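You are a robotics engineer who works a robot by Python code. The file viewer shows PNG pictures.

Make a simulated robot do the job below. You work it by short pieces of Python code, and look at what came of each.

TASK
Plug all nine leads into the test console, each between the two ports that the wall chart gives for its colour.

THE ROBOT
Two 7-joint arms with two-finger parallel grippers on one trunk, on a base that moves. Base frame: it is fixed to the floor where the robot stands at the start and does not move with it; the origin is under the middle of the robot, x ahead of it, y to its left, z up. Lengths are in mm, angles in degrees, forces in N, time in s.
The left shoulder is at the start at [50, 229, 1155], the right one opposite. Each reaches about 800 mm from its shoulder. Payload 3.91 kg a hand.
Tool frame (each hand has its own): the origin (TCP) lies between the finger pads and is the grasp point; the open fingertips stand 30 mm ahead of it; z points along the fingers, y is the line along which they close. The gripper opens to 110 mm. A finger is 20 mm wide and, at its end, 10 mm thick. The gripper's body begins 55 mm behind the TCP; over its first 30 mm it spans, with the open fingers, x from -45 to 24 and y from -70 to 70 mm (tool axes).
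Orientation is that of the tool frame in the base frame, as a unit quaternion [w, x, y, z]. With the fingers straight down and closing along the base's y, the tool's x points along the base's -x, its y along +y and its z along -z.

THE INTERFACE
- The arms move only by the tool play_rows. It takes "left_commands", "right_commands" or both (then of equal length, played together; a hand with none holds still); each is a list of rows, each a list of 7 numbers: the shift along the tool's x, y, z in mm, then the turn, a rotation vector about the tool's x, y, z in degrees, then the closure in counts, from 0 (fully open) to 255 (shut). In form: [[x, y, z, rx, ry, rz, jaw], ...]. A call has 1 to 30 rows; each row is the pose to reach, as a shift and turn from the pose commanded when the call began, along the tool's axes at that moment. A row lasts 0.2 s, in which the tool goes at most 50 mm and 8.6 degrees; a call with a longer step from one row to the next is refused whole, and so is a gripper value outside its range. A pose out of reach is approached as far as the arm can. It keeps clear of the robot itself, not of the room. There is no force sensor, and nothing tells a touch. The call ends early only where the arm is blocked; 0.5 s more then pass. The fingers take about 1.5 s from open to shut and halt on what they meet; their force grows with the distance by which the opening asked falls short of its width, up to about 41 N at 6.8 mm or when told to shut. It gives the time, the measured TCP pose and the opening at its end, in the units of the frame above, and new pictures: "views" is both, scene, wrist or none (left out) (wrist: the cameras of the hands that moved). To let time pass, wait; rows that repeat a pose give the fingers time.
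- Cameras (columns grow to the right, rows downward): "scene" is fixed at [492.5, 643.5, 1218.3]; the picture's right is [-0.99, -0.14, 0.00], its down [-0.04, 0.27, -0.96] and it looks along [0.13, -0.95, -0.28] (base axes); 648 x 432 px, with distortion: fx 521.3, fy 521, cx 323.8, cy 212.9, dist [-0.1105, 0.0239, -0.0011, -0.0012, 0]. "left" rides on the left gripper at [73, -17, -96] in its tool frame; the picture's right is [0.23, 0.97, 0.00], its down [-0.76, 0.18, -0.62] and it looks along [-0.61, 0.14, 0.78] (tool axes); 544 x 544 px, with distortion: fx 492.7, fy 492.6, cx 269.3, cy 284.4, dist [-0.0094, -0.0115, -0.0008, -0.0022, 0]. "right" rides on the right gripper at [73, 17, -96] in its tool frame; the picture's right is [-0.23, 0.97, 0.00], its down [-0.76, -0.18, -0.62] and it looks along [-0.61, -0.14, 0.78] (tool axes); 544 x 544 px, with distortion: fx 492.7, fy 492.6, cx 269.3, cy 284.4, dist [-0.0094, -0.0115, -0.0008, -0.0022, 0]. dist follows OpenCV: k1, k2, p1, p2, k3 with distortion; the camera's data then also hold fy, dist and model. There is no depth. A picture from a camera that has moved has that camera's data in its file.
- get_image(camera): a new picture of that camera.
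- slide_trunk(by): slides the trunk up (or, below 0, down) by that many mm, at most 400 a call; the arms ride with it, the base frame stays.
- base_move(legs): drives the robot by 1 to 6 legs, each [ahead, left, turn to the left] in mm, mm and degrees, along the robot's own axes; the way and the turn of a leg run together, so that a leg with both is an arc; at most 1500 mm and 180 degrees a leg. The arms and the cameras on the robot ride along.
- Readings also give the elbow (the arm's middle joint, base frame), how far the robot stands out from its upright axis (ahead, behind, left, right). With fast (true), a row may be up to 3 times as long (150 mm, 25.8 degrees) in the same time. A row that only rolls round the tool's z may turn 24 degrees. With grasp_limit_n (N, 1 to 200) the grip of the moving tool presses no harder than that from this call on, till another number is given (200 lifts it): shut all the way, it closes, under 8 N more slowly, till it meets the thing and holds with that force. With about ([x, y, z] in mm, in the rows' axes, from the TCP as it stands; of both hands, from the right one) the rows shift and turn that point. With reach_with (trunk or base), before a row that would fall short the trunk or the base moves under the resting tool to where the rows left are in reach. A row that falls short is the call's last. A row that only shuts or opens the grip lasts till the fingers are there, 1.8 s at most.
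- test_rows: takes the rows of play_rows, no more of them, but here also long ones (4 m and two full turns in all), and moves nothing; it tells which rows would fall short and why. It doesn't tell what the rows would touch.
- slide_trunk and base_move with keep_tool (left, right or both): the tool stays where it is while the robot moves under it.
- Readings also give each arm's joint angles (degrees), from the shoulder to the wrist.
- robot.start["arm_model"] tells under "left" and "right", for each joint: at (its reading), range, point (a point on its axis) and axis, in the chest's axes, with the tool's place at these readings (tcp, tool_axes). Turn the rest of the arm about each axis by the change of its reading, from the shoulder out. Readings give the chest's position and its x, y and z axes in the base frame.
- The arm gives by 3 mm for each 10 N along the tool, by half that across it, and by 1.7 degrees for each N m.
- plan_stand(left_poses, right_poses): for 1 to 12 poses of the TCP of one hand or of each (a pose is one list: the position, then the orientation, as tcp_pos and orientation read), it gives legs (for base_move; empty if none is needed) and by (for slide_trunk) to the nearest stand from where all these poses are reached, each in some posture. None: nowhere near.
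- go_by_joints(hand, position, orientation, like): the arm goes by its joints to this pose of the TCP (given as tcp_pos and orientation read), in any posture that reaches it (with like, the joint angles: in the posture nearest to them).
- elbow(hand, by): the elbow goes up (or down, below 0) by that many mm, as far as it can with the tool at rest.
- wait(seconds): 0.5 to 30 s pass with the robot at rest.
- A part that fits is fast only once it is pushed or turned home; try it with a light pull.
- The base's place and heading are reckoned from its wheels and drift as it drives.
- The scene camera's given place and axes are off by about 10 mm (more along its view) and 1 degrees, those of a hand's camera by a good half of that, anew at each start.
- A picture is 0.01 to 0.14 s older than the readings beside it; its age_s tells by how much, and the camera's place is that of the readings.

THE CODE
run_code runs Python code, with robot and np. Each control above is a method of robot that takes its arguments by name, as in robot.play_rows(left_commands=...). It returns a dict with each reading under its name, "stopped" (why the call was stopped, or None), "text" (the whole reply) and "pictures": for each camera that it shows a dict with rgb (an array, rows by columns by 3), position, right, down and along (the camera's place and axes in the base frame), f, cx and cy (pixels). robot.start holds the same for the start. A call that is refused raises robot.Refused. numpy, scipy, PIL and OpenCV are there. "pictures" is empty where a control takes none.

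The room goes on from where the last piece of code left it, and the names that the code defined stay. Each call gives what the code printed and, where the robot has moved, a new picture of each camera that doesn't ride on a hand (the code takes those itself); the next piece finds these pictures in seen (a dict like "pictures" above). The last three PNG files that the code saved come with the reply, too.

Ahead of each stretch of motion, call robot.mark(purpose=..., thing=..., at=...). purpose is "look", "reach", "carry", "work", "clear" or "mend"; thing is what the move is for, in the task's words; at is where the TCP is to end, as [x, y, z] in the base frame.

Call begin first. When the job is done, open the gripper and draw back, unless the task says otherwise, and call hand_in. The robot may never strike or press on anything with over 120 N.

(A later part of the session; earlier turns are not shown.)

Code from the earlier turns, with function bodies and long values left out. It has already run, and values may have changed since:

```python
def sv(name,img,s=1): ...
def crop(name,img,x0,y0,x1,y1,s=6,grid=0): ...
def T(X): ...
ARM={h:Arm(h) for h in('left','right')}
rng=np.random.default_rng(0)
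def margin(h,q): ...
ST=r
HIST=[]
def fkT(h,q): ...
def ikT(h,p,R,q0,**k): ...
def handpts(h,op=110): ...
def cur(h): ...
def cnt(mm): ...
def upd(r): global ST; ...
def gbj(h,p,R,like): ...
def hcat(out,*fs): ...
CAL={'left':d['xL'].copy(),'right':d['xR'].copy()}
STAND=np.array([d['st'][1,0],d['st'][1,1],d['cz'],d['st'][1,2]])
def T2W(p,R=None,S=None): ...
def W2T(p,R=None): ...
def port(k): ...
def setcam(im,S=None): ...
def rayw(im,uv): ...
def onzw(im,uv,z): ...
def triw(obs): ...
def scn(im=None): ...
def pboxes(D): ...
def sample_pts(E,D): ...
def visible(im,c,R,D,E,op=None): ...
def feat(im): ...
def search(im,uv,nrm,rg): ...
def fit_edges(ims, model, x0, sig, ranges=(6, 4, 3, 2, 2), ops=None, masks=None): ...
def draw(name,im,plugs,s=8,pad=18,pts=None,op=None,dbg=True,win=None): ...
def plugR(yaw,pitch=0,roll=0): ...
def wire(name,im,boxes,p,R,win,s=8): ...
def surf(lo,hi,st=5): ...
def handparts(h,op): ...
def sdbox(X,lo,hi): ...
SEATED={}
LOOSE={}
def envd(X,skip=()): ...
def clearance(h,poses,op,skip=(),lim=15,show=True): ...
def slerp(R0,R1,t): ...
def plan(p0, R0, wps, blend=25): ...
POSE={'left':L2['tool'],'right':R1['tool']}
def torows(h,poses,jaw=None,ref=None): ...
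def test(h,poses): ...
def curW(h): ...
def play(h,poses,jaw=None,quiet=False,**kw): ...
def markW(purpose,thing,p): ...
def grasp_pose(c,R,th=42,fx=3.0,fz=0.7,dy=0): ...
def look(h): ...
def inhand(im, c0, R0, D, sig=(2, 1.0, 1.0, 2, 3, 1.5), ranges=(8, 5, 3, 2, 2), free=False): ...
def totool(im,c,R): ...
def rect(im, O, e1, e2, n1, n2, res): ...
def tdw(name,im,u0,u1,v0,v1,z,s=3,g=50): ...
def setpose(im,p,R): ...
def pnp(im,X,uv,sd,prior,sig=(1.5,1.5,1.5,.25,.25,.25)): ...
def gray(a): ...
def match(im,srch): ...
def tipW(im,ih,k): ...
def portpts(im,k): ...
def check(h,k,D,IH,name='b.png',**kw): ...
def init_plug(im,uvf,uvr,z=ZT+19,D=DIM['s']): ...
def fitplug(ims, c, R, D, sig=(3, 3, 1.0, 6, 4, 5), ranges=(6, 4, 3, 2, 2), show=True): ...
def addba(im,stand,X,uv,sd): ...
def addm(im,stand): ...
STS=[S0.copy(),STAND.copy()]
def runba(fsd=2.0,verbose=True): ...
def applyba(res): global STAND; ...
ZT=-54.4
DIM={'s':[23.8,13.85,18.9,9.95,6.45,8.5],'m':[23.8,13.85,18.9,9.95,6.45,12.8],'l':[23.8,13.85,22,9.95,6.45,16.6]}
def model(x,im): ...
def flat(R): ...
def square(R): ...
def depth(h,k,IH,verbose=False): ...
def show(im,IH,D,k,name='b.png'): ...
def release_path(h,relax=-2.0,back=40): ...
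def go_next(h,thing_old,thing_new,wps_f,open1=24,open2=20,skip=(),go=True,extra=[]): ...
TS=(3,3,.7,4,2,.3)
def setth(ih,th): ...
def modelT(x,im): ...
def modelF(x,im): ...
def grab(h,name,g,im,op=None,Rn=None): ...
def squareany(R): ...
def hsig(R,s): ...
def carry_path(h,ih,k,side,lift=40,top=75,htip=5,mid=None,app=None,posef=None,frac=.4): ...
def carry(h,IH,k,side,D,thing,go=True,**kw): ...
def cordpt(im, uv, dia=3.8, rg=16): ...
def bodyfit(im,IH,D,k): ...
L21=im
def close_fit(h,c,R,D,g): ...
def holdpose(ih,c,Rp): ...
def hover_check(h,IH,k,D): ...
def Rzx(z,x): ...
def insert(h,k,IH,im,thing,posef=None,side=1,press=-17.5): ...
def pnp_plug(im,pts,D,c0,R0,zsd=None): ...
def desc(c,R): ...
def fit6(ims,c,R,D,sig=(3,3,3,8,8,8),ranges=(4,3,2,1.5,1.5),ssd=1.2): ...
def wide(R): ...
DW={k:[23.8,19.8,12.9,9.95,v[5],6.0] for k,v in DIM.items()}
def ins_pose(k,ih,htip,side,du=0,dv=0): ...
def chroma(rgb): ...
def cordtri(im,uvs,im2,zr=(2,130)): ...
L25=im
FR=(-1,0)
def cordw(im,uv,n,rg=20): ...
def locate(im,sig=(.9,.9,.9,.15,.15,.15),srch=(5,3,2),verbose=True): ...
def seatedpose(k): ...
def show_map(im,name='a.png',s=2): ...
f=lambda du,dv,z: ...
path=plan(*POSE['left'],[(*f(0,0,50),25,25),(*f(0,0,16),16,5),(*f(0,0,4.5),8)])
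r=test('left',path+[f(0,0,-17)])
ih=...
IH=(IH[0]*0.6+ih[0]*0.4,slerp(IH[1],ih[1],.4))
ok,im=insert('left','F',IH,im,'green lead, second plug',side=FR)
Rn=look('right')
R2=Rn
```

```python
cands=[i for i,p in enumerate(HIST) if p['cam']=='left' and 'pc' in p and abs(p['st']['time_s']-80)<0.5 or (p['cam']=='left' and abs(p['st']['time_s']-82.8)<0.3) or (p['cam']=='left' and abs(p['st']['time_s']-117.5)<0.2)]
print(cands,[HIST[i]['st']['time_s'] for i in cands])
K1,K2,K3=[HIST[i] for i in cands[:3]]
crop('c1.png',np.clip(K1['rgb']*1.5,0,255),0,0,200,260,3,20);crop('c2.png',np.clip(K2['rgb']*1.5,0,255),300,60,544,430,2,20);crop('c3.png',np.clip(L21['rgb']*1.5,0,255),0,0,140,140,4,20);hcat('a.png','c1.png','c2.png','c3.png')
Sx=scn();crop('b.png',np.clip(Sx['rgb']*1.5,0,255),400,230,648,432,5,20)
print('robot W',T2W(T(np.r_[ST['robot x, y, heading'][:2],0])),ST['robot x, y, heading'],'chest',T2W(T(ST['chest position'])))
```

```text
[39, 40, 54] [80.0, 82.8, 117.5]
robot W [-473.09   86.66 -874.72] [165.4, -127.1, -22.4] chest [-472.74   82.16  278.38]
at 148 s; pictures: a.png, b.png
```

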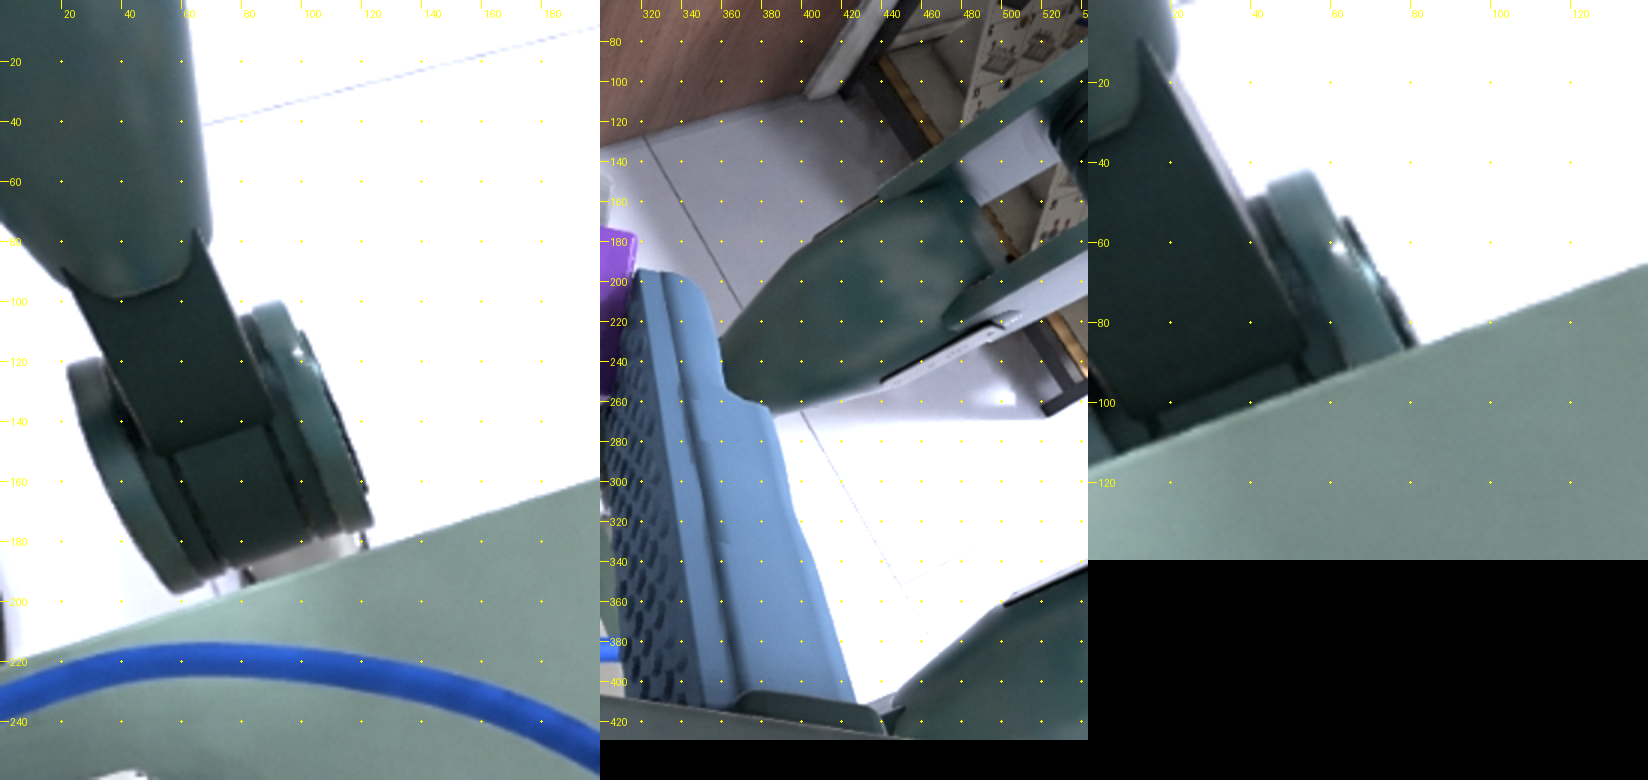

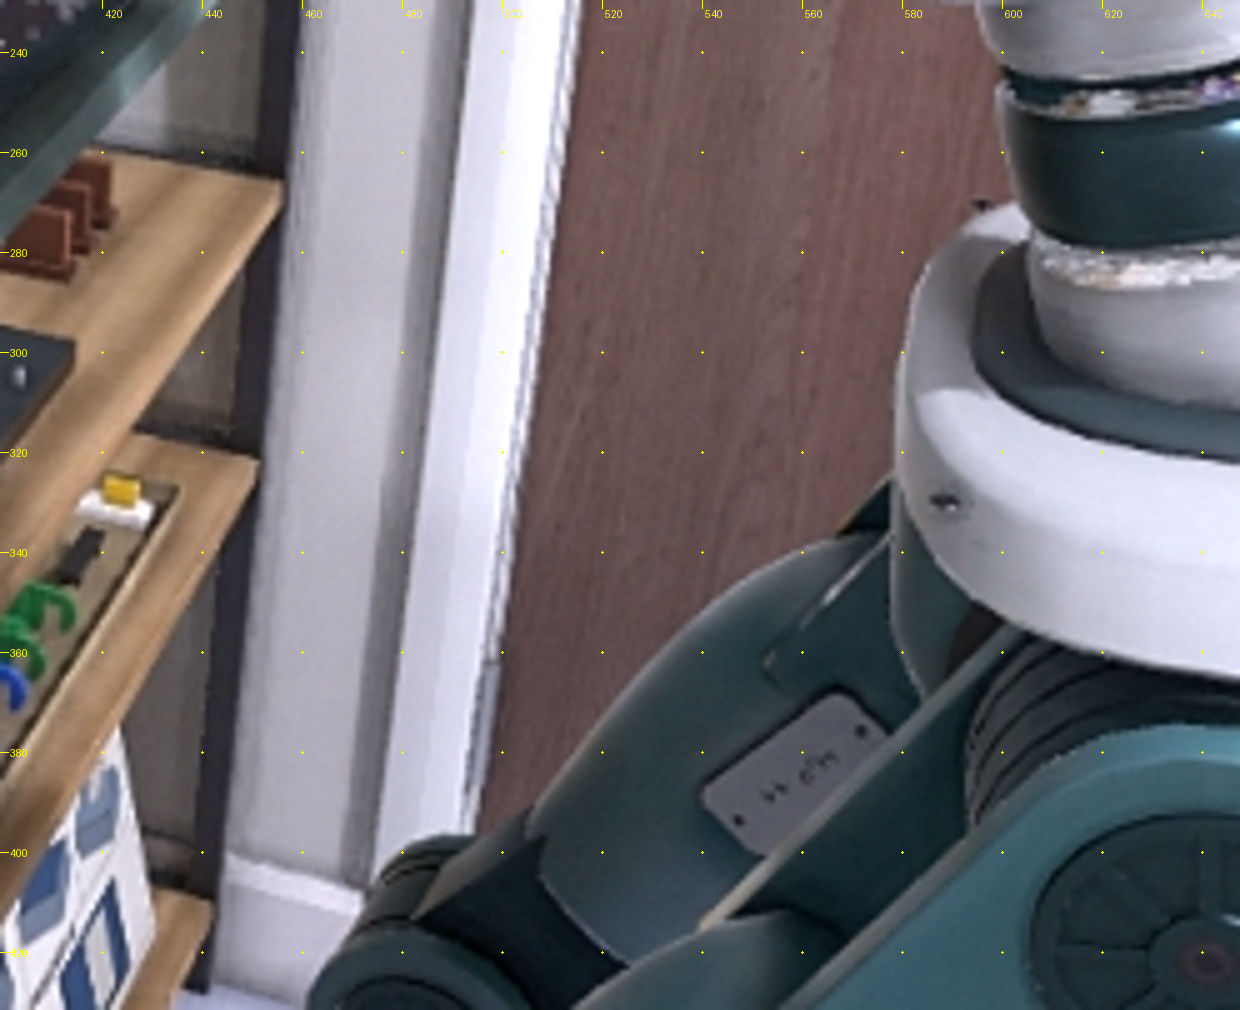

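```python
print('thigh end',triw([(K1,(90,139)),(L21,(54,89))]),triw([(K1,(90,139)),(L21,(54,89)),(Sx,(484,413))]))
print('knee front',triw([(K1,(123,173)),(Sx,(461,429))]))
print('shelf corners',triw([(Sx,(456,266)),(R2,(72,68))]),triw([(Sx,(451,321)),(R2,(110,34))]))
print('door frame foot',onzw(K2,(404,108),-874.7),onzw(K2,(300,135),-874.7))
crop('a.png',np.clip(R2['rgb']*1.5,0,255),0,0,200,140,5,20)
def ikW(h,p,R,q0,ch,**k): return ARM[h].ik(p-np.array(ch,float),R,q0,**k)
def solsW(h,p,R,ch,n=14):
    out=[];A=ARM[h]
    for i in range(n):
        q,e=ikW(h,p,R,A.rng[:,0]+(A.rng[:,1]-A.rng[:,0])*rng.uniform(.1,.9,7),ch,it=70,lim=1)
        if e<1: out.append(q)
    out.sort(key=lambda q:-margin(h,q));return out
RP=dict(O1=((-28,-276),-172),O2=((-20,-305),-172),K1=((88,-343),-110),K2=((117,-357),-113),N1=((170,-381),33),N2=((190,-411),38),W1=((-27,-387),158),W2=((-34,-418),152),R1=((-55,-468),178),R2=((-42,-497),170))
IHn=(np.array([-2.35,0,30.9]),setth((0,np.diag([1,-1,-1.])),43)[1])
for ch in[(-435,50,275),(-435,50,225)]:
    print(ch)
    T_={k:grasp_pose(np.array([*v[0],-45.]),plugR(v[1]),45,1,1) for k,v in RP.items()};T_.update({k:ins_pose(k,IHn,-10,-1) for k in 'J6C1'})
    for k,(p,R) in T_.items():
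        s=solsW('right',p,R,ch,10); print(k,len(s),[(np.round(q).astype(int).tolist(),np.round(ARM['right'].fk(q)[2][3]+ch).astype(int).tolist()) for q in s[:2]])
```

```text
thigh end (array([-326.81,  243.12, -407.71]), [0.5, 0.6]) (array([-282.45,  237.15, -234.36]), [40.8, 70.6, 51.3])
knee front (array([-268.5 ,  247.08, -244.67]), [64.7, 36.4])
shelf corners (array([ -94.75, -544.94, -267.09]), [0.2, 0.5]) (array([ -94.58, -543.64, -454.39]), [0.4, 0.9])
door frame foot [-1040.12  -615.22  -874.7 ] [-661.36 -606.68 -874.7 ]
(-435, 50, 275)
O1 5 [([85, 37, -115, 63, -68, 107, -164], [-128, -350, 244]), ([87, 36, -120, 63, -64, 104, -165], [-124, -346, 253])]
O2 6 [([92, -10, 134, 58, -149, -90, -37], [-77, -140, 272]), ([89, 35, -126, 58, 117, -104, 8], [-122, -344, 259])]
K1 5 [([82, 30, -109, 59, 68, -102, -38], [-110, -315, 229]), ([44, -1, 6, 59, 128, 110, 92], [-155, -174, 66])]
K2 6 [([84, 20, -122, 40, -100, 95, 135], [-91, -271, 234]), ([81, 22, -110, 40, -110, 99, 134], [-96, -278, 220])]
N1 7 [([59, 63, -74, 64, -60, 40, -55], [-247, -447, 199]), ([58, 63, -72, 64, -61, 40, -54], [-247, -446, 197])]
N2 7 [([45, 43, -15, 43, -99, 69, -67], [-207, -385, 126]), ([57, 53, -58, 43, -64, 56, -69], [-212, -416, 174])]
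W1 4 [([85, 13, 128, 38, -135, -106, -22], [-88, -262, 235]), ([89, 17, 144, 37, -151, -102, -17], [-92, -280, 252])]
W2 3 [([78, 44, -112, 29, 121, -112, 9], [-158, -383, 217]), ([76, 45, -106, 28, -64, 113, -170], [-160, -384, 213])]
R1 6 [([75, 12, 101, 38, 59, 104, 131], [-96, -261, 196]), ([86, 44, -134, 38, 119, -105, -12], [-155, -386, 246])]
R2 0 []
J 7 [([47, 75, -59, 105, -62, 65, 107], [-305, -473, 215]), ([19, 61, -18, 105, 103, -82, -67], [-317, -446, 132])]
6 7 [([72, 50, -84, 97, -68, 55, 124], [-183, -405, 210]), ([77, 51, -91, 97, -64, 52, 122], [-179, -406, 226])]
C 4 [([93, 31, -113, 109, 102, -28, -24], [-110, -324, 281]), ([97, 29, -118, 109, 107, -24, -26], [-107, -316, 300])]
1 5 [([58, 9, -65, 82, 76, -64, -31], [-118, -209, 119]), ([57, 8, -63, 82, 75, -65, -31], [-120, -207, 115])]
(-435, 50, 225)
O1 5 [([92, 39, -118, 68, -64, 110, -162], [-132, -359, 227]), ([96, -20, 125, 68, 38, 94, 137], [-88, -90, 246])]
O2 2 [([91, 40, -116, 63, -68, 112, -167], [-135, -364, 221]), ([73, -20, 81, 63, -111, -113, -57], [-99, -94, 140])]
K1 9 [([90, 31, -115, 64, 74, -104, -37], [-110, -324, 219]), ([51, -14, 29, 64, -79, -102, -101], [-140, -111, 47])]
K2 5 [([62, -13, 43, 47, 92, 97, 88], [-109, -125, 93]), ([85, 26, -106, 47, -113, 106, 134], [-100, -298, 194])]
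N1 6 [([58, 65, -64, 69, -70, 46, -46], [-257, -453, 155]), ([75, 67, -90, 69, 124, -40, 129], [-250, -456, 189])]
N2 6 [([50, 51, -31, 50, -87, 67, -60], [-218, -413, 108]), ([48, 48, -23, 50, -93, 70, -60], [-215, -406, 98])]
W1 7 [([94, 11, 132, 45, 37, 106, 157], [-84, -255, 231]), ([97, 14, 141, 45, 28, 104, 160], [-88, -268, 244])]
W2 4 [([92, 46, -135, 38, -45, 111, -169], [-161, -394, 220]), ([90, 48, -126, 38, -51, 113, -167], [-166, -398, 212])]
R1 5 [([80, 8, 97, 45, 57, 106, 125], [-86, -244, 170]), ([80, 8, 97, 45, -123, -106, -55], [-86, -244, 170])]
R2 0 []
J 7 [([48, 75, -51, 108, -61, 72, 112], [-308, -475, 172]), ([101, 77, -112, 108, -49, 61, 104], [-300, -478, 234])]
6 6 [([79, 52, -85, 100, -64, 58, 127], [-181, -410, 187]), ([98, 50, -111, 100, 131, -47, -61], [-173, -405, 249])]
C 6 [([93, 34, -103, 112, 102, -37, -20], [-118, -337, 232]), ([43, 20, -44, 112, 71, -84, -24], [-173, -273, 19])]
1 4 [([51, 0, -46, 84, -116, 82, 149], [-134, -167, 42]), ([105, 8, -120, 84, 143, -27, -46], [-83, -203, 296])]
at 148 s; pictures: a.png
```

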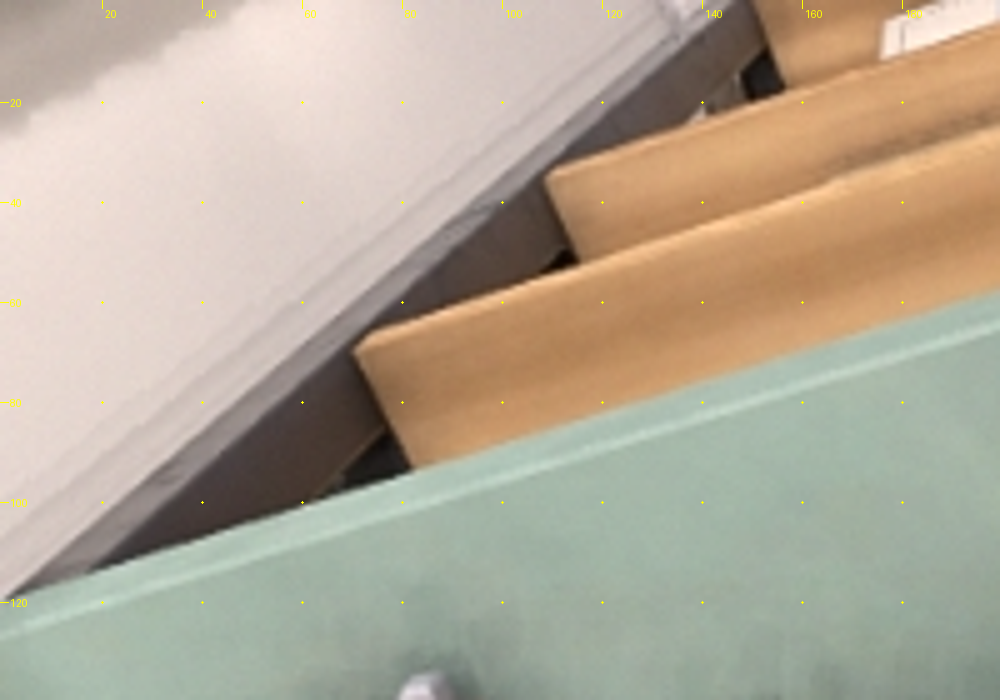

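```python
p1,R,back=release_path('left')
Rv=Rzx((0.1,-0.1,-1),(-1,0.35,0));park=np.array([-130,300,215.])
path=plan(p1,R,[(back,R,16,16),(back+[-20,50,90],slerp(R,Rv,.3),35,50),(park,Rv,40)])
clearance('left',path,28,skip=('F',));r=test('left',path)
if 'every row' in r['text']:
    markW('clear','green lead, second plug',park)
    play('left',[(p1,R)],cnt(28),quiet=True);play('left',path)
    POSE_T={h:cur(h) for h in('left','right')}
    markW('reach','the right pile of leads',curW('right')[0]+[34,-25,0])
    r=upd(robot.base_move(legs=[[34.0,-25.0,0.0]]));print(r['text'])
    STS.append(STAND.copy());STAND=STS[-1].copy()
    R3=look('right');locate(R3,sig=(4,4,1,.15,.15,.5));L30=look('left');locate(L30,sig=(4,4,1,.15,.15,.5))
    sv('a.png',R3['rgb']);sv('b.png',L30['rgb'])
```

```text
clear {'tips-sE': (14.9, 0)}
test: every row is in reach
left at [-131.2  302.1  214.8] err [-1.2  2.1 -0.2] [-0.1 -0.3 -0.1] open 27.8 q [107  64 -81 129 108 -96  48] elb [-279.  582.  325.] chz 1151.3 t 152.0
time_s: 153.4
left_tcp_pos: [585.2, -94.9, 1087.4]
left_orientation: [0.052, 0.354, 0.932, -0.052]
left_opening: 27.8
left_joint angles: [106.9, 63.9, -81.2, 128.7, 107.8, -96.0, 48.1]
left_elbow: [556.6, 220.2, 1199.6]
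right_tcp_pos: [361.5, -613.3, 1184.7]
right_orientation: [0.0, 0.193, 0.981, 0.0]
right_opening: 110.2
right_joint angles: [-3.1, 120.7, 28.3, 110.7, -52.3, 99.0, -147.5]
right_elbow: [70.5, -649.8, 1315.9]
trunk travel left (down, up): [-371.0, 132.0]
robot x, y, heading: [183.9, -166.1, -22.5]
stands out: [384.0, 295.0, 560.0, 564.0]
chest position: [184.0, -166.5, 1150.5]
chest axes: [[0.9251, -0.3797, 0.0003], [0.3797, 0.9251, -0.0002], [-0.0002, 0.0003, 1.0]]
locate [-0.68 -0.59  0.17  0.01 -0.    0.01] sd [0.73 0.83 0.68 0.14 0.13 0.1 ] gH:0.0 pH:0.1 gJ:0.1 pJ:0.0 g9:0.0 p9:0.1
locate [-1.35  0.06 -0.08  0.02  0.01 -0.01] sd [0.72 0.76 0.82 0.14 0.13 0.17] gB:0.1 gC:0.1 pC:0.5 g3:0.1
at 153 s; pictures: scene, a.png, b.png
```

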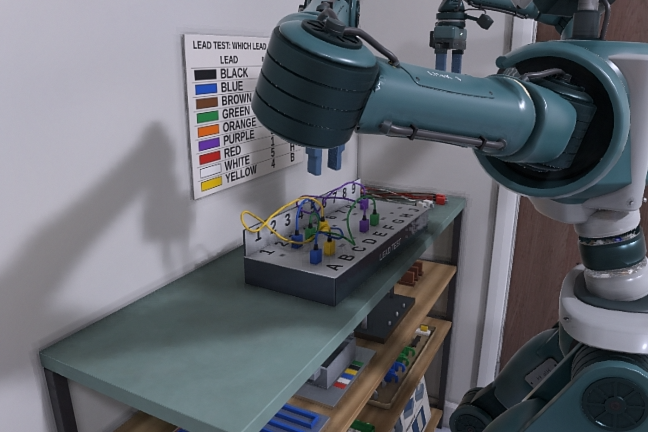

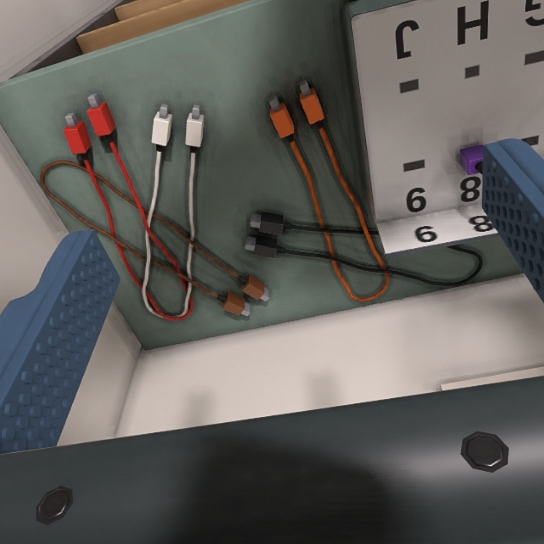

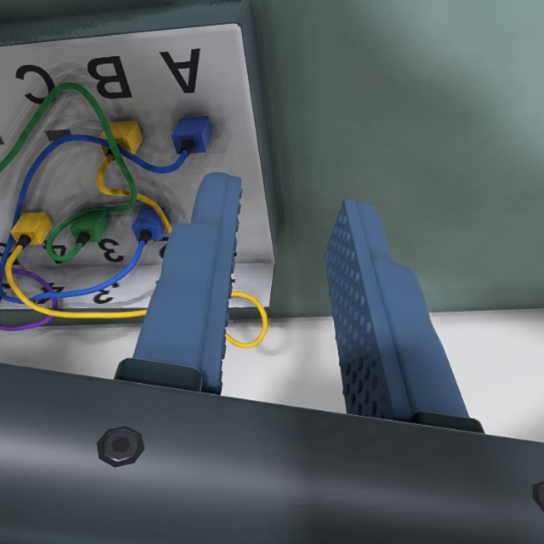

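```python
addm(R2,1);addm(L25,1);addm(R3,2);addm(L30,2)
applyba(runba(1.5,verbose=False));print(CAL,STS)
for i_ in(R2,): setcam(i_,STS[1]);i_.pop('tool0');locate(i_,verbose=False)
for i_ in(R3,): setcam(i_);i_.pop('tool0');locate(i_,verbose=False)
for k,(uv,y) in RP.items():
    cl={'O':'m','K':'l','N':'l','W':'s','R':'s'}[k[0]];print(k,end=' ')
    LOOSE[k]=fitplug([R2,R3],np.array([*uv,-45.]),plugR(y),DIM[cl],sig=(4,4,.7,6,2,.5),ranges=(6,4,3,2,1.5))
draw('a.png',R3,list(LOOSE.values()),pad=25)
crop('b.png',np.clip(R3['rgb']*1.5,0,255),30,140,290,330,5,10)
def path_stats(h,q0,q1,n=21):
    ps=[];H_=[];E=[]
    for t in np.linspace(0,1,n):
        p,R,pts=fkT(h,q0+(q1-q0)*t);p,R=T2W(p,R);H_.append(p+handpts(h)@R.T);ps.append(p);E.append(T2W(pts[3]))
    ps=np.array(ps);H_=np.vstack(H_);E=np.array(E);dd=ps[-1]-ps[0];t=np.clip((ps-ps[0])@dd/(dd@dd),0,1)
    return np.round([np.linalg.norm(ps-ps[0]-t[:,None]*dd,axis=1).max(),H_[:,0].max(),H_[:,1].min(),H_[:,1].max(),H_[:,2].min(),E[:,1].min(),E[:,2].min()])
q0=np.array(ST['right_joint angles']);res=[]
for c in[(0,-330,170),(-60,-300,170),(40,-330,130),(-40,-250,220),(60,-300,200)]:
  for zt in[(0,0,-1),(.3,0,-1),(0,-.3,-1),(.3,-.3,-1)]:
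    for yaw in(-150,-110):
      R=Rzx(zt,plugR(yaw)[:,0])
      for qi in([90,50,-100,95,90,-90,0],[110,50,-130,95,70,-70,0],[70,50,-70,95,110,-100,0]):
        q1,e=ikT('right',*W2T(np.array(c,float),R),qi)
        if e<1 and q1[5]<0: res.append((path_stats('right',q0,q1),c,zt,yaw,np.round(q1)))
res.sort(key=lambda r:r[0][0])
print('dev maxu minv maxv minz elbv elbz')
for r in res[:14]: print(*r)
```

```text
{'left': array([-1.43, -3.14,  1.89,  0.13, -0.52, -0.02]), 'right': array([ 1.24, -2.52,  2.67, -0.43, -0.53,  0.12])} [array([ 673.22, -142.68,  874.72,   -0.17]), array([ 673.06, -147.98,  874.72,   -0.59]), array([ 673.93, -147.79,  874.72,   -0.63])]
O1 plug [ -26.6  -276.27  -44.87] yaw -169.2 nose-down 0.7 y-axis tilt -0.2 sd [0.57 0.15 0.68 0.8  1.76 0.43] rms 0.21
O2 plug [ -14.49 -304.28  -44.79] yaw -168.9 nose-down 1.3 y-axis tilt -0.2 sd [0.34 0.12 0.67 0.6  1.21 0.42] rms 0.23
K1 plug [  91.69 -339.76  -44.86] yaw -114.7 nose-down -0.2 y-axis tilt 0.1 sd [0.45 0.24 0.67 1.24 1.44 0.45] rms 0.18
K2 plug [ 119.44 -352.89  -45.11] yaw -116.5 nose-down 0.7 y-axis tilt 0.0 sd [0.53 0.27 0.68 1.45 1.48 0.47] rms 0.20
N1 plug [ 171.63 -380.97  -44.99] yaw 36.9 nose-down 0.4 y-axis tilt -0.1 sd [0.62 0.25 0.68 1.25 1.42 0.48] rms 0.22
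N2 plug [ 191.35 -410.67  -45.04] yaw 45.2 nose-down 0.4 y-axis tilt -0.2 sd [0.64 0.28 0.68 1.34 1.29 0.47] rms 0.20
W1 plug [ -24.2  -386.1   -44.98] yaw 156.7 nose-down 1.3 y-axis tilt 0.3 sd [0.32 0.24 0.68 0.68 1.35 0.45] rms 0.30
W2 plug [ -32.21 -415.72  -45.04] yaw 152.4 nose-down 0.4 y-axis tilt 0.1 sd [0.3  0.27 0.68 0.67 1.47 0.43] rms 0.25
R1 plug [ -53.57 -466.72  -45.02] yaw 177.2 nose-down 0.7 y-axis tilt 0.4 sd [0.26 0.32 0.66 0.87 1.4  0.43] rms 0.21
R2 plug [ -42.52 -496.71  -45.14] yaw 171.9 nose-down -0.1 y-axis tilt 0.2 sd [0.28 0.36 0.67 0.85 1.37 0.43] rms 0.21
dev maxu minv maxv minz elbv elbz
[ 179.  116. -433. -175.  118. -483.  281.] (-60, -300, 170) (0.3, -0.3, -1) -110 [ 138.   75. -128.  129.   82.  -92.  -18.]
[ 180.  116. -446. -176.  117. -483.  281.] (-60, -300, 170) (0.3, -0.3, -1) -150 [ 135.   76. -124.  129.   81.  -93.   19.]
[ 185.  103. -475. -174.  123. -483.  277.] (-60, -300, 170) (0.3, 0, -1) -110 [ 138.   85. -124.  126.   91.  -86.  -30.]
[ 186.  101. -482. -175.  129. -483.  278.] (-60, -300, 170) (0.3, 0, -1) -150 [ 135.   85. -121.  126.   90.  -86.    9.]
[ 186.  109. -444. -164.  118. -482.  280.] (-60, -300, 170) (0.3, -0.3, -1) -110 [ 109.   78.  -96.  129.   78. -100.  -19.]
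[ 187.  109. -452. -166.  117. -482.  280.] (-60, -300, 170) (0.3, -0.3, -1) -150 [ 108.   78.  -94.  129.   78. -100.   18.]
[ 187.  194. -461. -192.   77. -482.  272.] (40, -330, 130) (0.3, -0.3, -1) -110 [ 126.   63. -129.  107.   79.  -78.  -26.]
[ 189.  192. -478. -194.   77. -482.  272.] (40, -330, 130) (0.3, -0.3, -1) -150 [ 123.   64. -125.  107.   78.  -79.   11.]
[ 192.   97. -476. -164.  129. -483.  282.] (-60, -300, 170) (0.3, 0, -1) -150 [105.  85. -90. 126.  89. -89.   9.]
[ 192.   99. -473. -161.  123. -483.  282.] (-60, -300, 170) (0.3, 0, -1) -110 [106.  85. -91. 126.  89. -89. -30.]
[ 192.  215. -464. -191.  141. -482.  270.] (60, -300, 200) (0.3, -0.3, -1) -110 [ 130.   56. -124.  101.   88.  -84.  -28.]
[ 195.  106. -449. -157.  117. -482.  270.] (-60, -300, 170) (0.3, -0.3, -1) -150 [  84.   77.  -68.  129.   76. -105.   16.]
[ 195.  108. -444. -152.  118. -482.  270.] (-60, -300, 170) (0.3, -0.3, -1) -110 [  84.   77.  -68.  129.   76. -105.  -21.]
[ 196.  162. -461. -185.  118. -482.  279.] (0, -330, 170) (0.3, -0.3, -1) -110 [ 134.   70. -128.  115.   81.  -86.  -27.]
at 153 s; pictures: a.png, b.png
```

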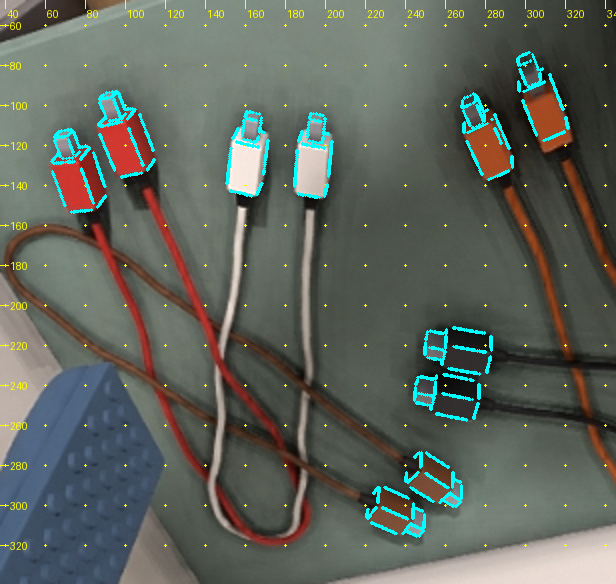

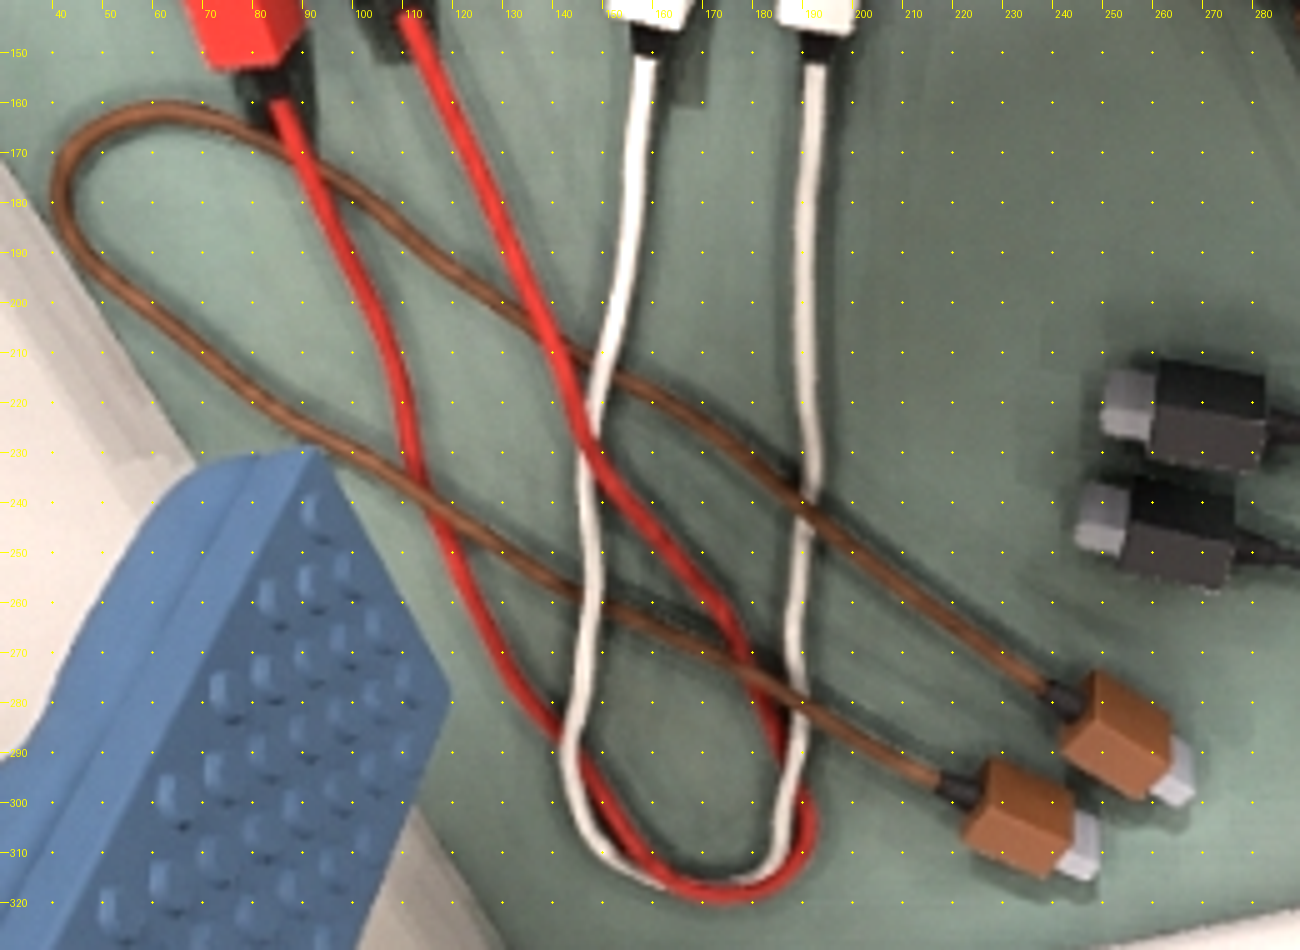

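```python
Sx=scn()
for px in[(487,300),(508,300),(479,300)]:
    r_=rayw(Sx,px);print(px,[ (Sx['pc']+r_*(vv-Sx['pc'][1])/r_[1]).round() for vv in(-555,-575)])
def wall_d(X): # distance of points from right wall, door frame and door
    X=np.atleast_2d(X);return np.minimum(np.minimum(sdbox(X,(-165,-900,-900),(400,-566,1500)),sdbox(X,(-250,-900,-900),(-160,-552,1500))),X[:,1]+585)
pv=np.array([40,-330,130.]);Rv=Rzx((.3,-.3,-1),plugR(-110)[:,0])
q1,e=ikT('right',*W2T(pv,Rv),[120,63,-122,107,79,-80,-26]);print(q1,path_stats('right',q0,q1))
E=np.array([T2W(fkT('right',q0+(q1-q0)*t)[2][3]) for t in np.linspace(0,1,11)]);print(np.c_[E,wall_d(E)-73].round())
```

```text
(487, 300) [array([-196., -555., -363.]), array([-192., -575., -372.])]
(508, 300) [array([-257., -555., -349.]), array([-254., -575., -358.])]
(479, 300) [array([-172., -555., -368.]), array([-168., -575., -378.])]
[ 120.65   65.02 -122.51  107.22   77.57  -80.25  -26.64] [ 192.  191. -469. -190.   78. -482.  272.]
[[-364. -434.  441.   78.]
 [-393. -451.  413.   61.]
 [-410. -464.  379.   48.]
 [-413. -474.  344.   38.]
 [-404. -480.  312.   32.]
 [-384. -482.  288.   30.]
 [-357. -481.  274.   31.]
 [-326. -476.  273.   35.]
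 [-297. -468.  285.   23.]
 [-274. -458.  308.   24.]
 [-259. -446.  341.   34.]]
at 153 s; pictures: none, as the robot has not moved
```

```python
markW('reach','black lead, first plug',pv)
gbj('right',*W2T(pv,Rv),q1)
R4=look('right');locate(R4);POSE['right']=R4['tool'];sv('a.png',R4['rgb'],2)
for k in('K1','K2','N1','N2'):
    print(k,end=' ');LOOSE[k]=fitplug([R4],*LOOSE[k],sig=TS)
g=grasp_pose(LOOSE['K2'][0],flat(LOOSE['K2'][1]),th=45,fx=1,fz=1)
path=plan(*POSE['right'],[(g[0]+[-10,0,95],slerp(Rv,g[1],.9),25,20),(g[0]+[0,0,45],g[1],14)])
clearance('right',path+[g],19,skip=('K2',),lim=25);r=test('right',path+[g])
```

```text
right p [ 709.5 -479.2 1004.5] open 110.2 q [ 116   67 -116  108   76  -82  -27] elb [ 410. -592. 1203.] chest z 1150.0 stopped None t 158.0
no console features
K1 plug [  91.61 -339.79  -44.61] yaw -114.0 nose-down 1.7 y-axis tilt -0.1 sd [0.29 0.13 0.66 0.57 0.86 0.27] rms 0.28
K2 plug [ 119.66 -353.22  -45.12] yaw -117.4 nose-down 1.4 y-axis tilt -0.1 sd [0.37 0.15 0.68 0.74 0.92 0.28] rms 0.30
N1 plug [ 172.12 -380.72  -45.23] yaw 35.8 nose-down 2.5 y-axis tilt -0.2 sd [0.53 0.11 0.65 0.64 0.83 0.28] rms 0.24
N2 plug [ 191.65 -410.67  -45.31] yaw 42.9 nose-down 3.4 y-axis tilt -0.2 sd [0.56 0.14 0.64 0.68 0.74 0.29] rms 0.30
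clear {'wrist-wall': (-9.7, 8), 'tips-table': (3.2, 9), 'tips-K1': (4.2, 9), 'fing-K1': (9.9, 9), 'fing-table': (20.2, 9), 'body-wall': (24.7, 9)}
test: every row is in reach
at 158 s; pictures: scene, a.png
```

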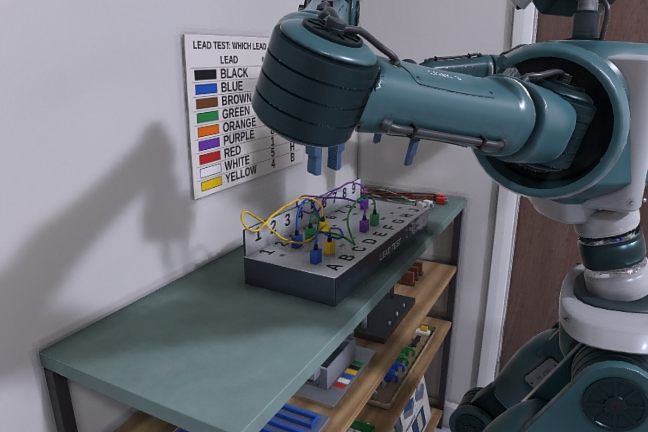

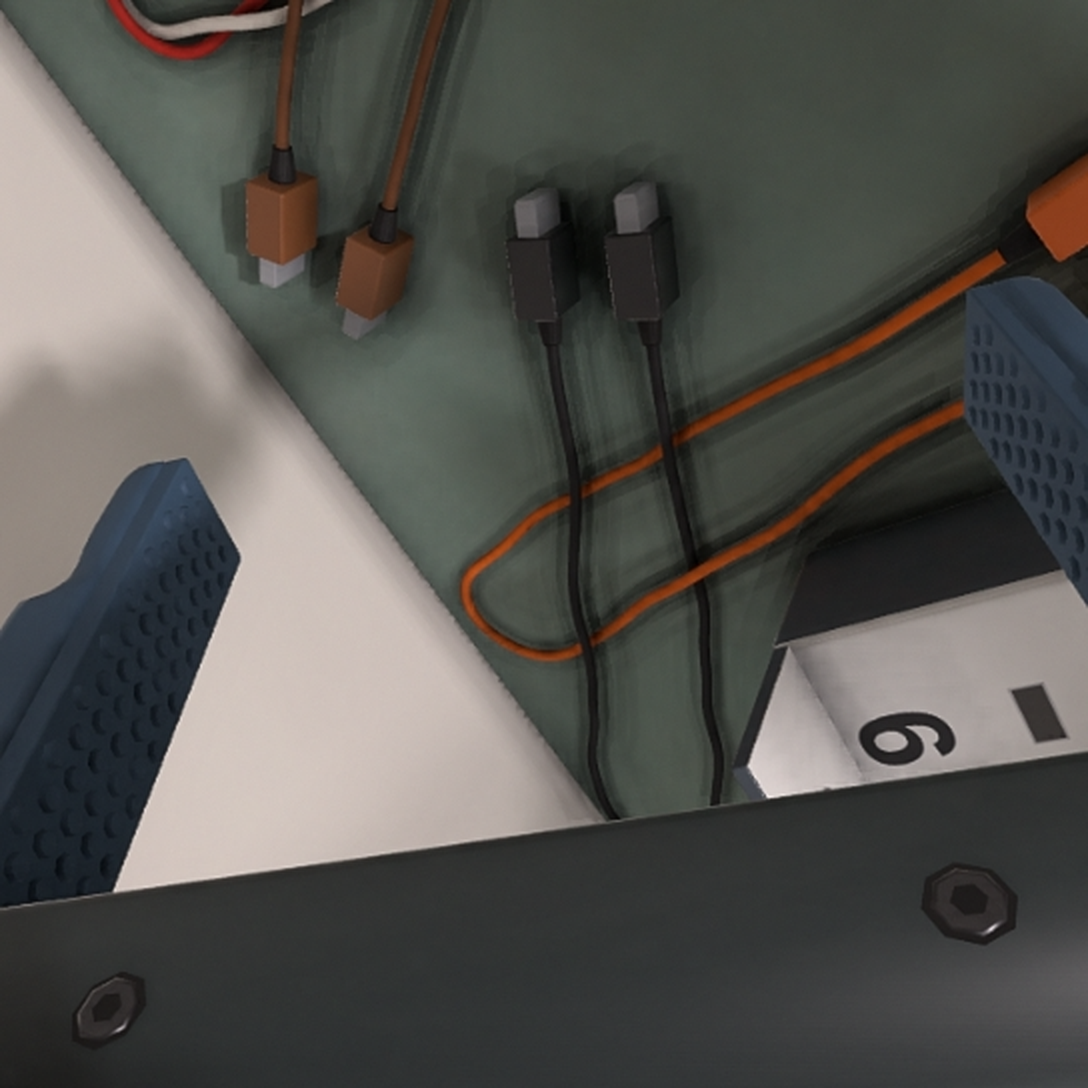

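```python
print([onzw(R4,uv,-55).round(1) for uv in[(2,8),(125,178),(262,358)]],[onzw(R3,uv,-55).round(1) for uv in[(142,350),(540,279)]])
def onwall(im,uv,off=0):
    r_=rayw(im,uv);n=np.array([1,0.046,0]);return im['pc']+r_*((227-off-im['pc']@n)/(r_@n))
print('chart',onwall(Sx,(194,199),4),onwall(Sx,(303,163),4),onwall(R3,(441,387),4),triw([(Sx,(303,163)),(R3,(441,387))]))
def envd(X,skip=()):
    o={'table':X[:,2]-ZT,'console':sdbox(X,(-94,-235,ZT),(94,235,0)),'plate':sdbox(X,(87,-235,0),(92,235,50)),'wall':(226-0.046*X[:,1])-X[:,0]-6*((X[:,2]>70)&(X[:,1]>-165)&(X[:,1]<190)),'rwall':X[:,1]+550+0.046*(245-X[:,0])}
    for k in SEATED:
        if k not in skip: o['s'+k]=np.minimum(sdbox(X-port(k),(-7,-10,0),(7,10,24.5)),sdbox(X-port(k),(-3.5,-3.5,0),(3.5,3.5,34)))
    for k,(c,R,D) in LOOSE.items():
        if k not in skip: Y=(X-c)@R; o[k]=np.minimum(*[sdbox(Y,lo,hi) for lo,hi in pboxes(D)])
    return o
g=grasp_pose(LOOSE['K2'][0],plugR(-110),th=44,fx=1,fz=1)
path=plan(*POSE['right'],[(g[0]+[-12,0,95],slerp(Rv,g[1],.9),20,20),(g[0]+[0,0,45],g[1],12)])
clearance('right',path+[g],21,skip=('K2',),lim=25);r=test('right',path+[g]);print(len(path))
```

```text
[array([ 253.1, -515.7,  -55. ]), array([ 250.1, -380.7,  -55. ]), array([ 239.7, -200.6,  -55. ])] [array([ 253.5, -556.3,  -55. ]), array([246.7, -46. , -55. ])]
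chart [212.77 222.43  87.57] [ 232.18 -199.65   79.59] [ 232.17 -199.4    90.76] (array([ 234.96, -199.19,   83.1 ]), [1.8, 4.7])
clear {'tips-K1': (2.7, 9), 'tips-table': (3.1, 9), 'fing-K1': (7.7, 9), 'wrist-wall': (12.3, 9), 'body-plate': (15.6, 9), 'fing-table': (19.7, 9), 'body-console': (21.2, 9)}
test: every row is in reach
9
at 158 s; pictures: scene
```

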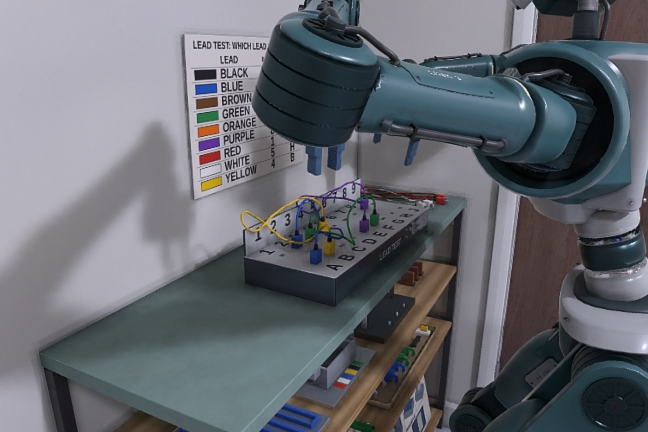

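```python
play('right',path,cnt(26))
R5=look('right');sv('a.png',R5['rgb'])
for k in('K2','K1'): LOOSE[k]=fitplug([R5],LOOSE[k][0],flat(LOOSE[k][1]),DIM['l'],sig=TS)
draw('b.png',R5,[LOOSE['K2'],LOOSE['K1']],pad=25)
```

```text
right at [ 126.  -332.    22.9] err [-0.7  1.8  1.2] [-0.3  0.3 -0.2] open 25.8 q [  90   22 -124   45   80  -98  -47] elb [ -97. -271.  268.] chz 1152.8 t 160.2
plug [ 118.53 -352.25  -44.95] yaw -117.0 nose-down -0.1 y-axis tilt 0.1 sd [0.09 0.21 0.57 0.36 1.03 0.26] rms 0.24
plug [  90.6  -338.78  -44.61] yaw -114.3 nose-down -0.4 y-axis tilt -0.0 sd [0.53 0.36 0.69 1.85 1.73 0.3 ] rms 0.26
at 160 s; pictures: scene, a.png, b.png
```

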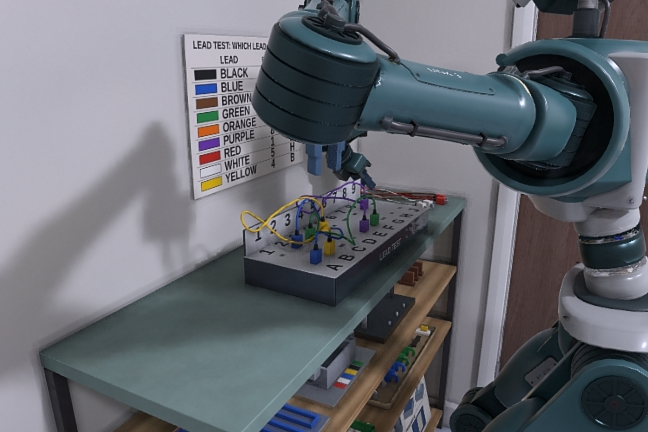

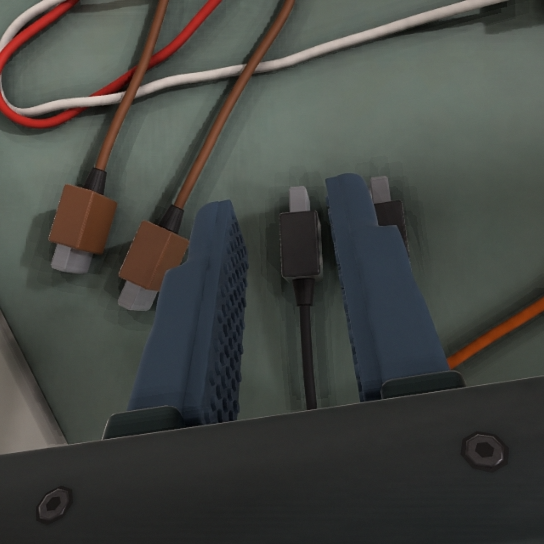

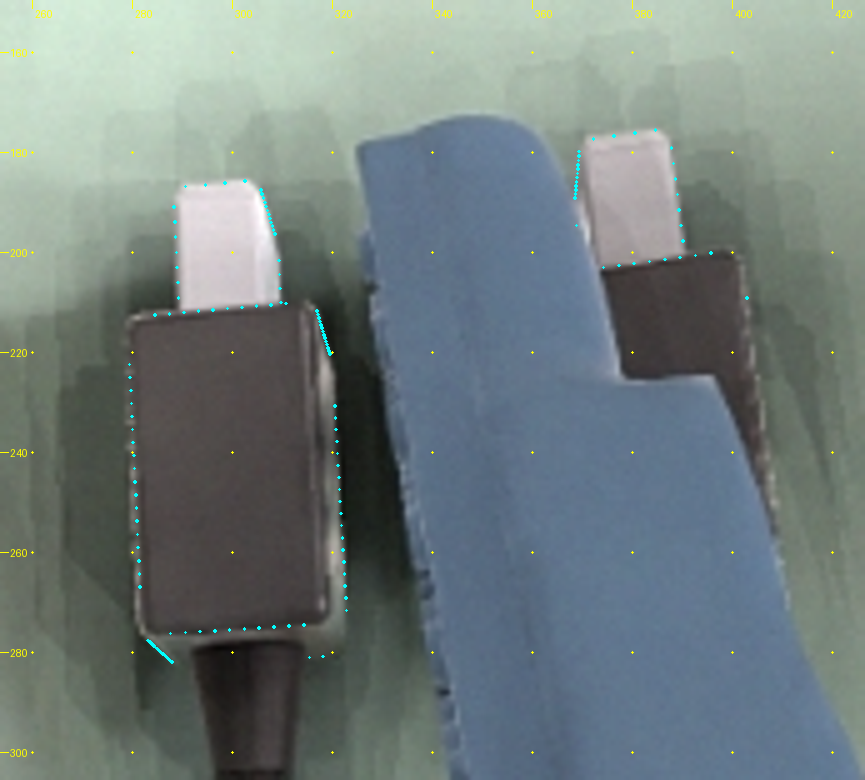

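```python
def elbowcheck(h,path):
    q=np.array(ST[h+'_joint angles']);E=[]
    for pp in path: q,e=ikT(h,*W2T(*pp),q);E.append(T2W(fkT(h,q)[2][3]))
    E=np.array(E);print('model elbow: wall %.0f minz %.0f end'%((wall_d(E)-73).min(),E[:,2].min()),E[-1].round(),np.round(q))
LOOSE['K2']=(LOOSE['K2'][0],plugR(-110.5),DIM['l'])
g=grasp_pose(*LOOSE['K2'][:2],th=44,fx=1,fz=1)
im,IH=grab('right','K2',g,R5,op=21)
LOOSE.pop('K2');IH=(IH[0]+IH[1][:,2]*0.3,IH[1]);POSE['right']=curW('right')
p,R=POSE['right'];Rv=Rzx((0,0.05,-1),(0,-1,0));via=np.array([30,-58,165.])
path=plan(p,R,[(p+[-4,0,55],R,18,25),(np.array([85,-255,155.]),slerp(R,Rv,.4),30,70),(via,Rv,30)])
fin=[ins_pose('6',IH,z,-1) for z in(60,5,-10)]
clearance('right',path+fin,13);r=test('right',path+fin);elbowcheck('right',path+fin)
```

```text
clear {'tips-K1': (2.7, 3), 'tips-table': (3.3, 3), 'fing-K1': (8.1, 3), 'wrist-wall': (11.8, 0), 'body-plate': (14.9, 3)}
right at [ 126.3 -334.4  -23.9] err [ 0.6 -1.4 -0.8] [0.5 0.1 0.2] open 12.9 q [  83   20 -123   38   79  -94  -48] elb [ -96. -258.  236.] chz 1152.8 t 161.8
nominal [-1.41  0.05 29.98]
inhand corr [-0.56  0.03  0.24  0.03 -0.59  0.4 ] sd [0.26 0.17 0.61 0.44 0.85 0.42] rms 0.33 | centre [-1.63  0.02 29.4 ] tip [13.81 -0.14 45.07] theta 44.6
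clear {'body-plate': (3.1, 17), 'tips-console': (3.3, 17), 'tips-K1': (7.1, 0), 'wrist-wall': (13.1, 0)}
test: every row is in reach
model elbow: wall 75 minz 222 end [-187. -398.  222.] [ 74.  51. -89.  95. 118. -53. -62.]
at 162 s; pictures: scene, b.png
```

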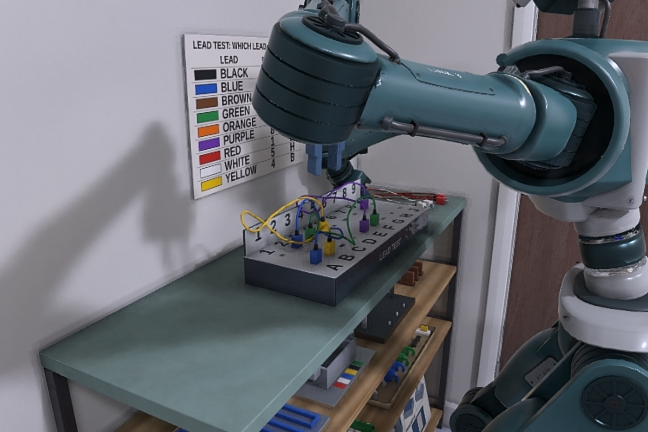

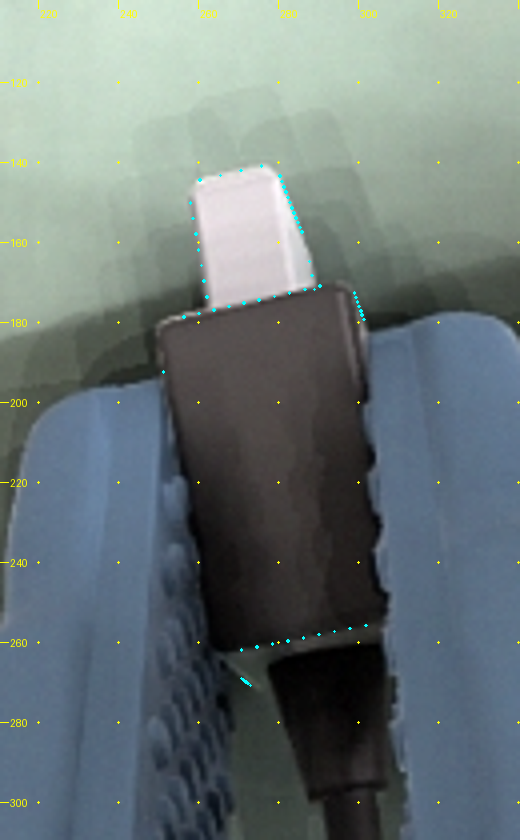

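```python
markW('carry','black lead, first plug, to port 6',fin[1][0]);play('right',path)
im=look('right');locate(im);show_map(im);crop('b.png',scn()['rgb'],290,130,470,260,6)
```

```text
right at [ 27.1 -58.3 162.9] err [-2.9 -0.3 -2.1] [-0.2 -0.1  0.2] open 12.9 q [107  33 -99  96 105 -87 -28] elb [-127. -324.  352.] chz 1151.6 t 165.3
locate [ 0.45 -0.4   1.07 -0.    0.05 -0.14] sd [0.39 0.31 0.43 0.11 0.12 0.06] gB:0.1 gC:0.1 gD:0.2 pD:0.2 gE:0.2 gF:0.4 g6:0.3 p6:0.2
at 165 s; pictures: scene, a.png, b.png
```

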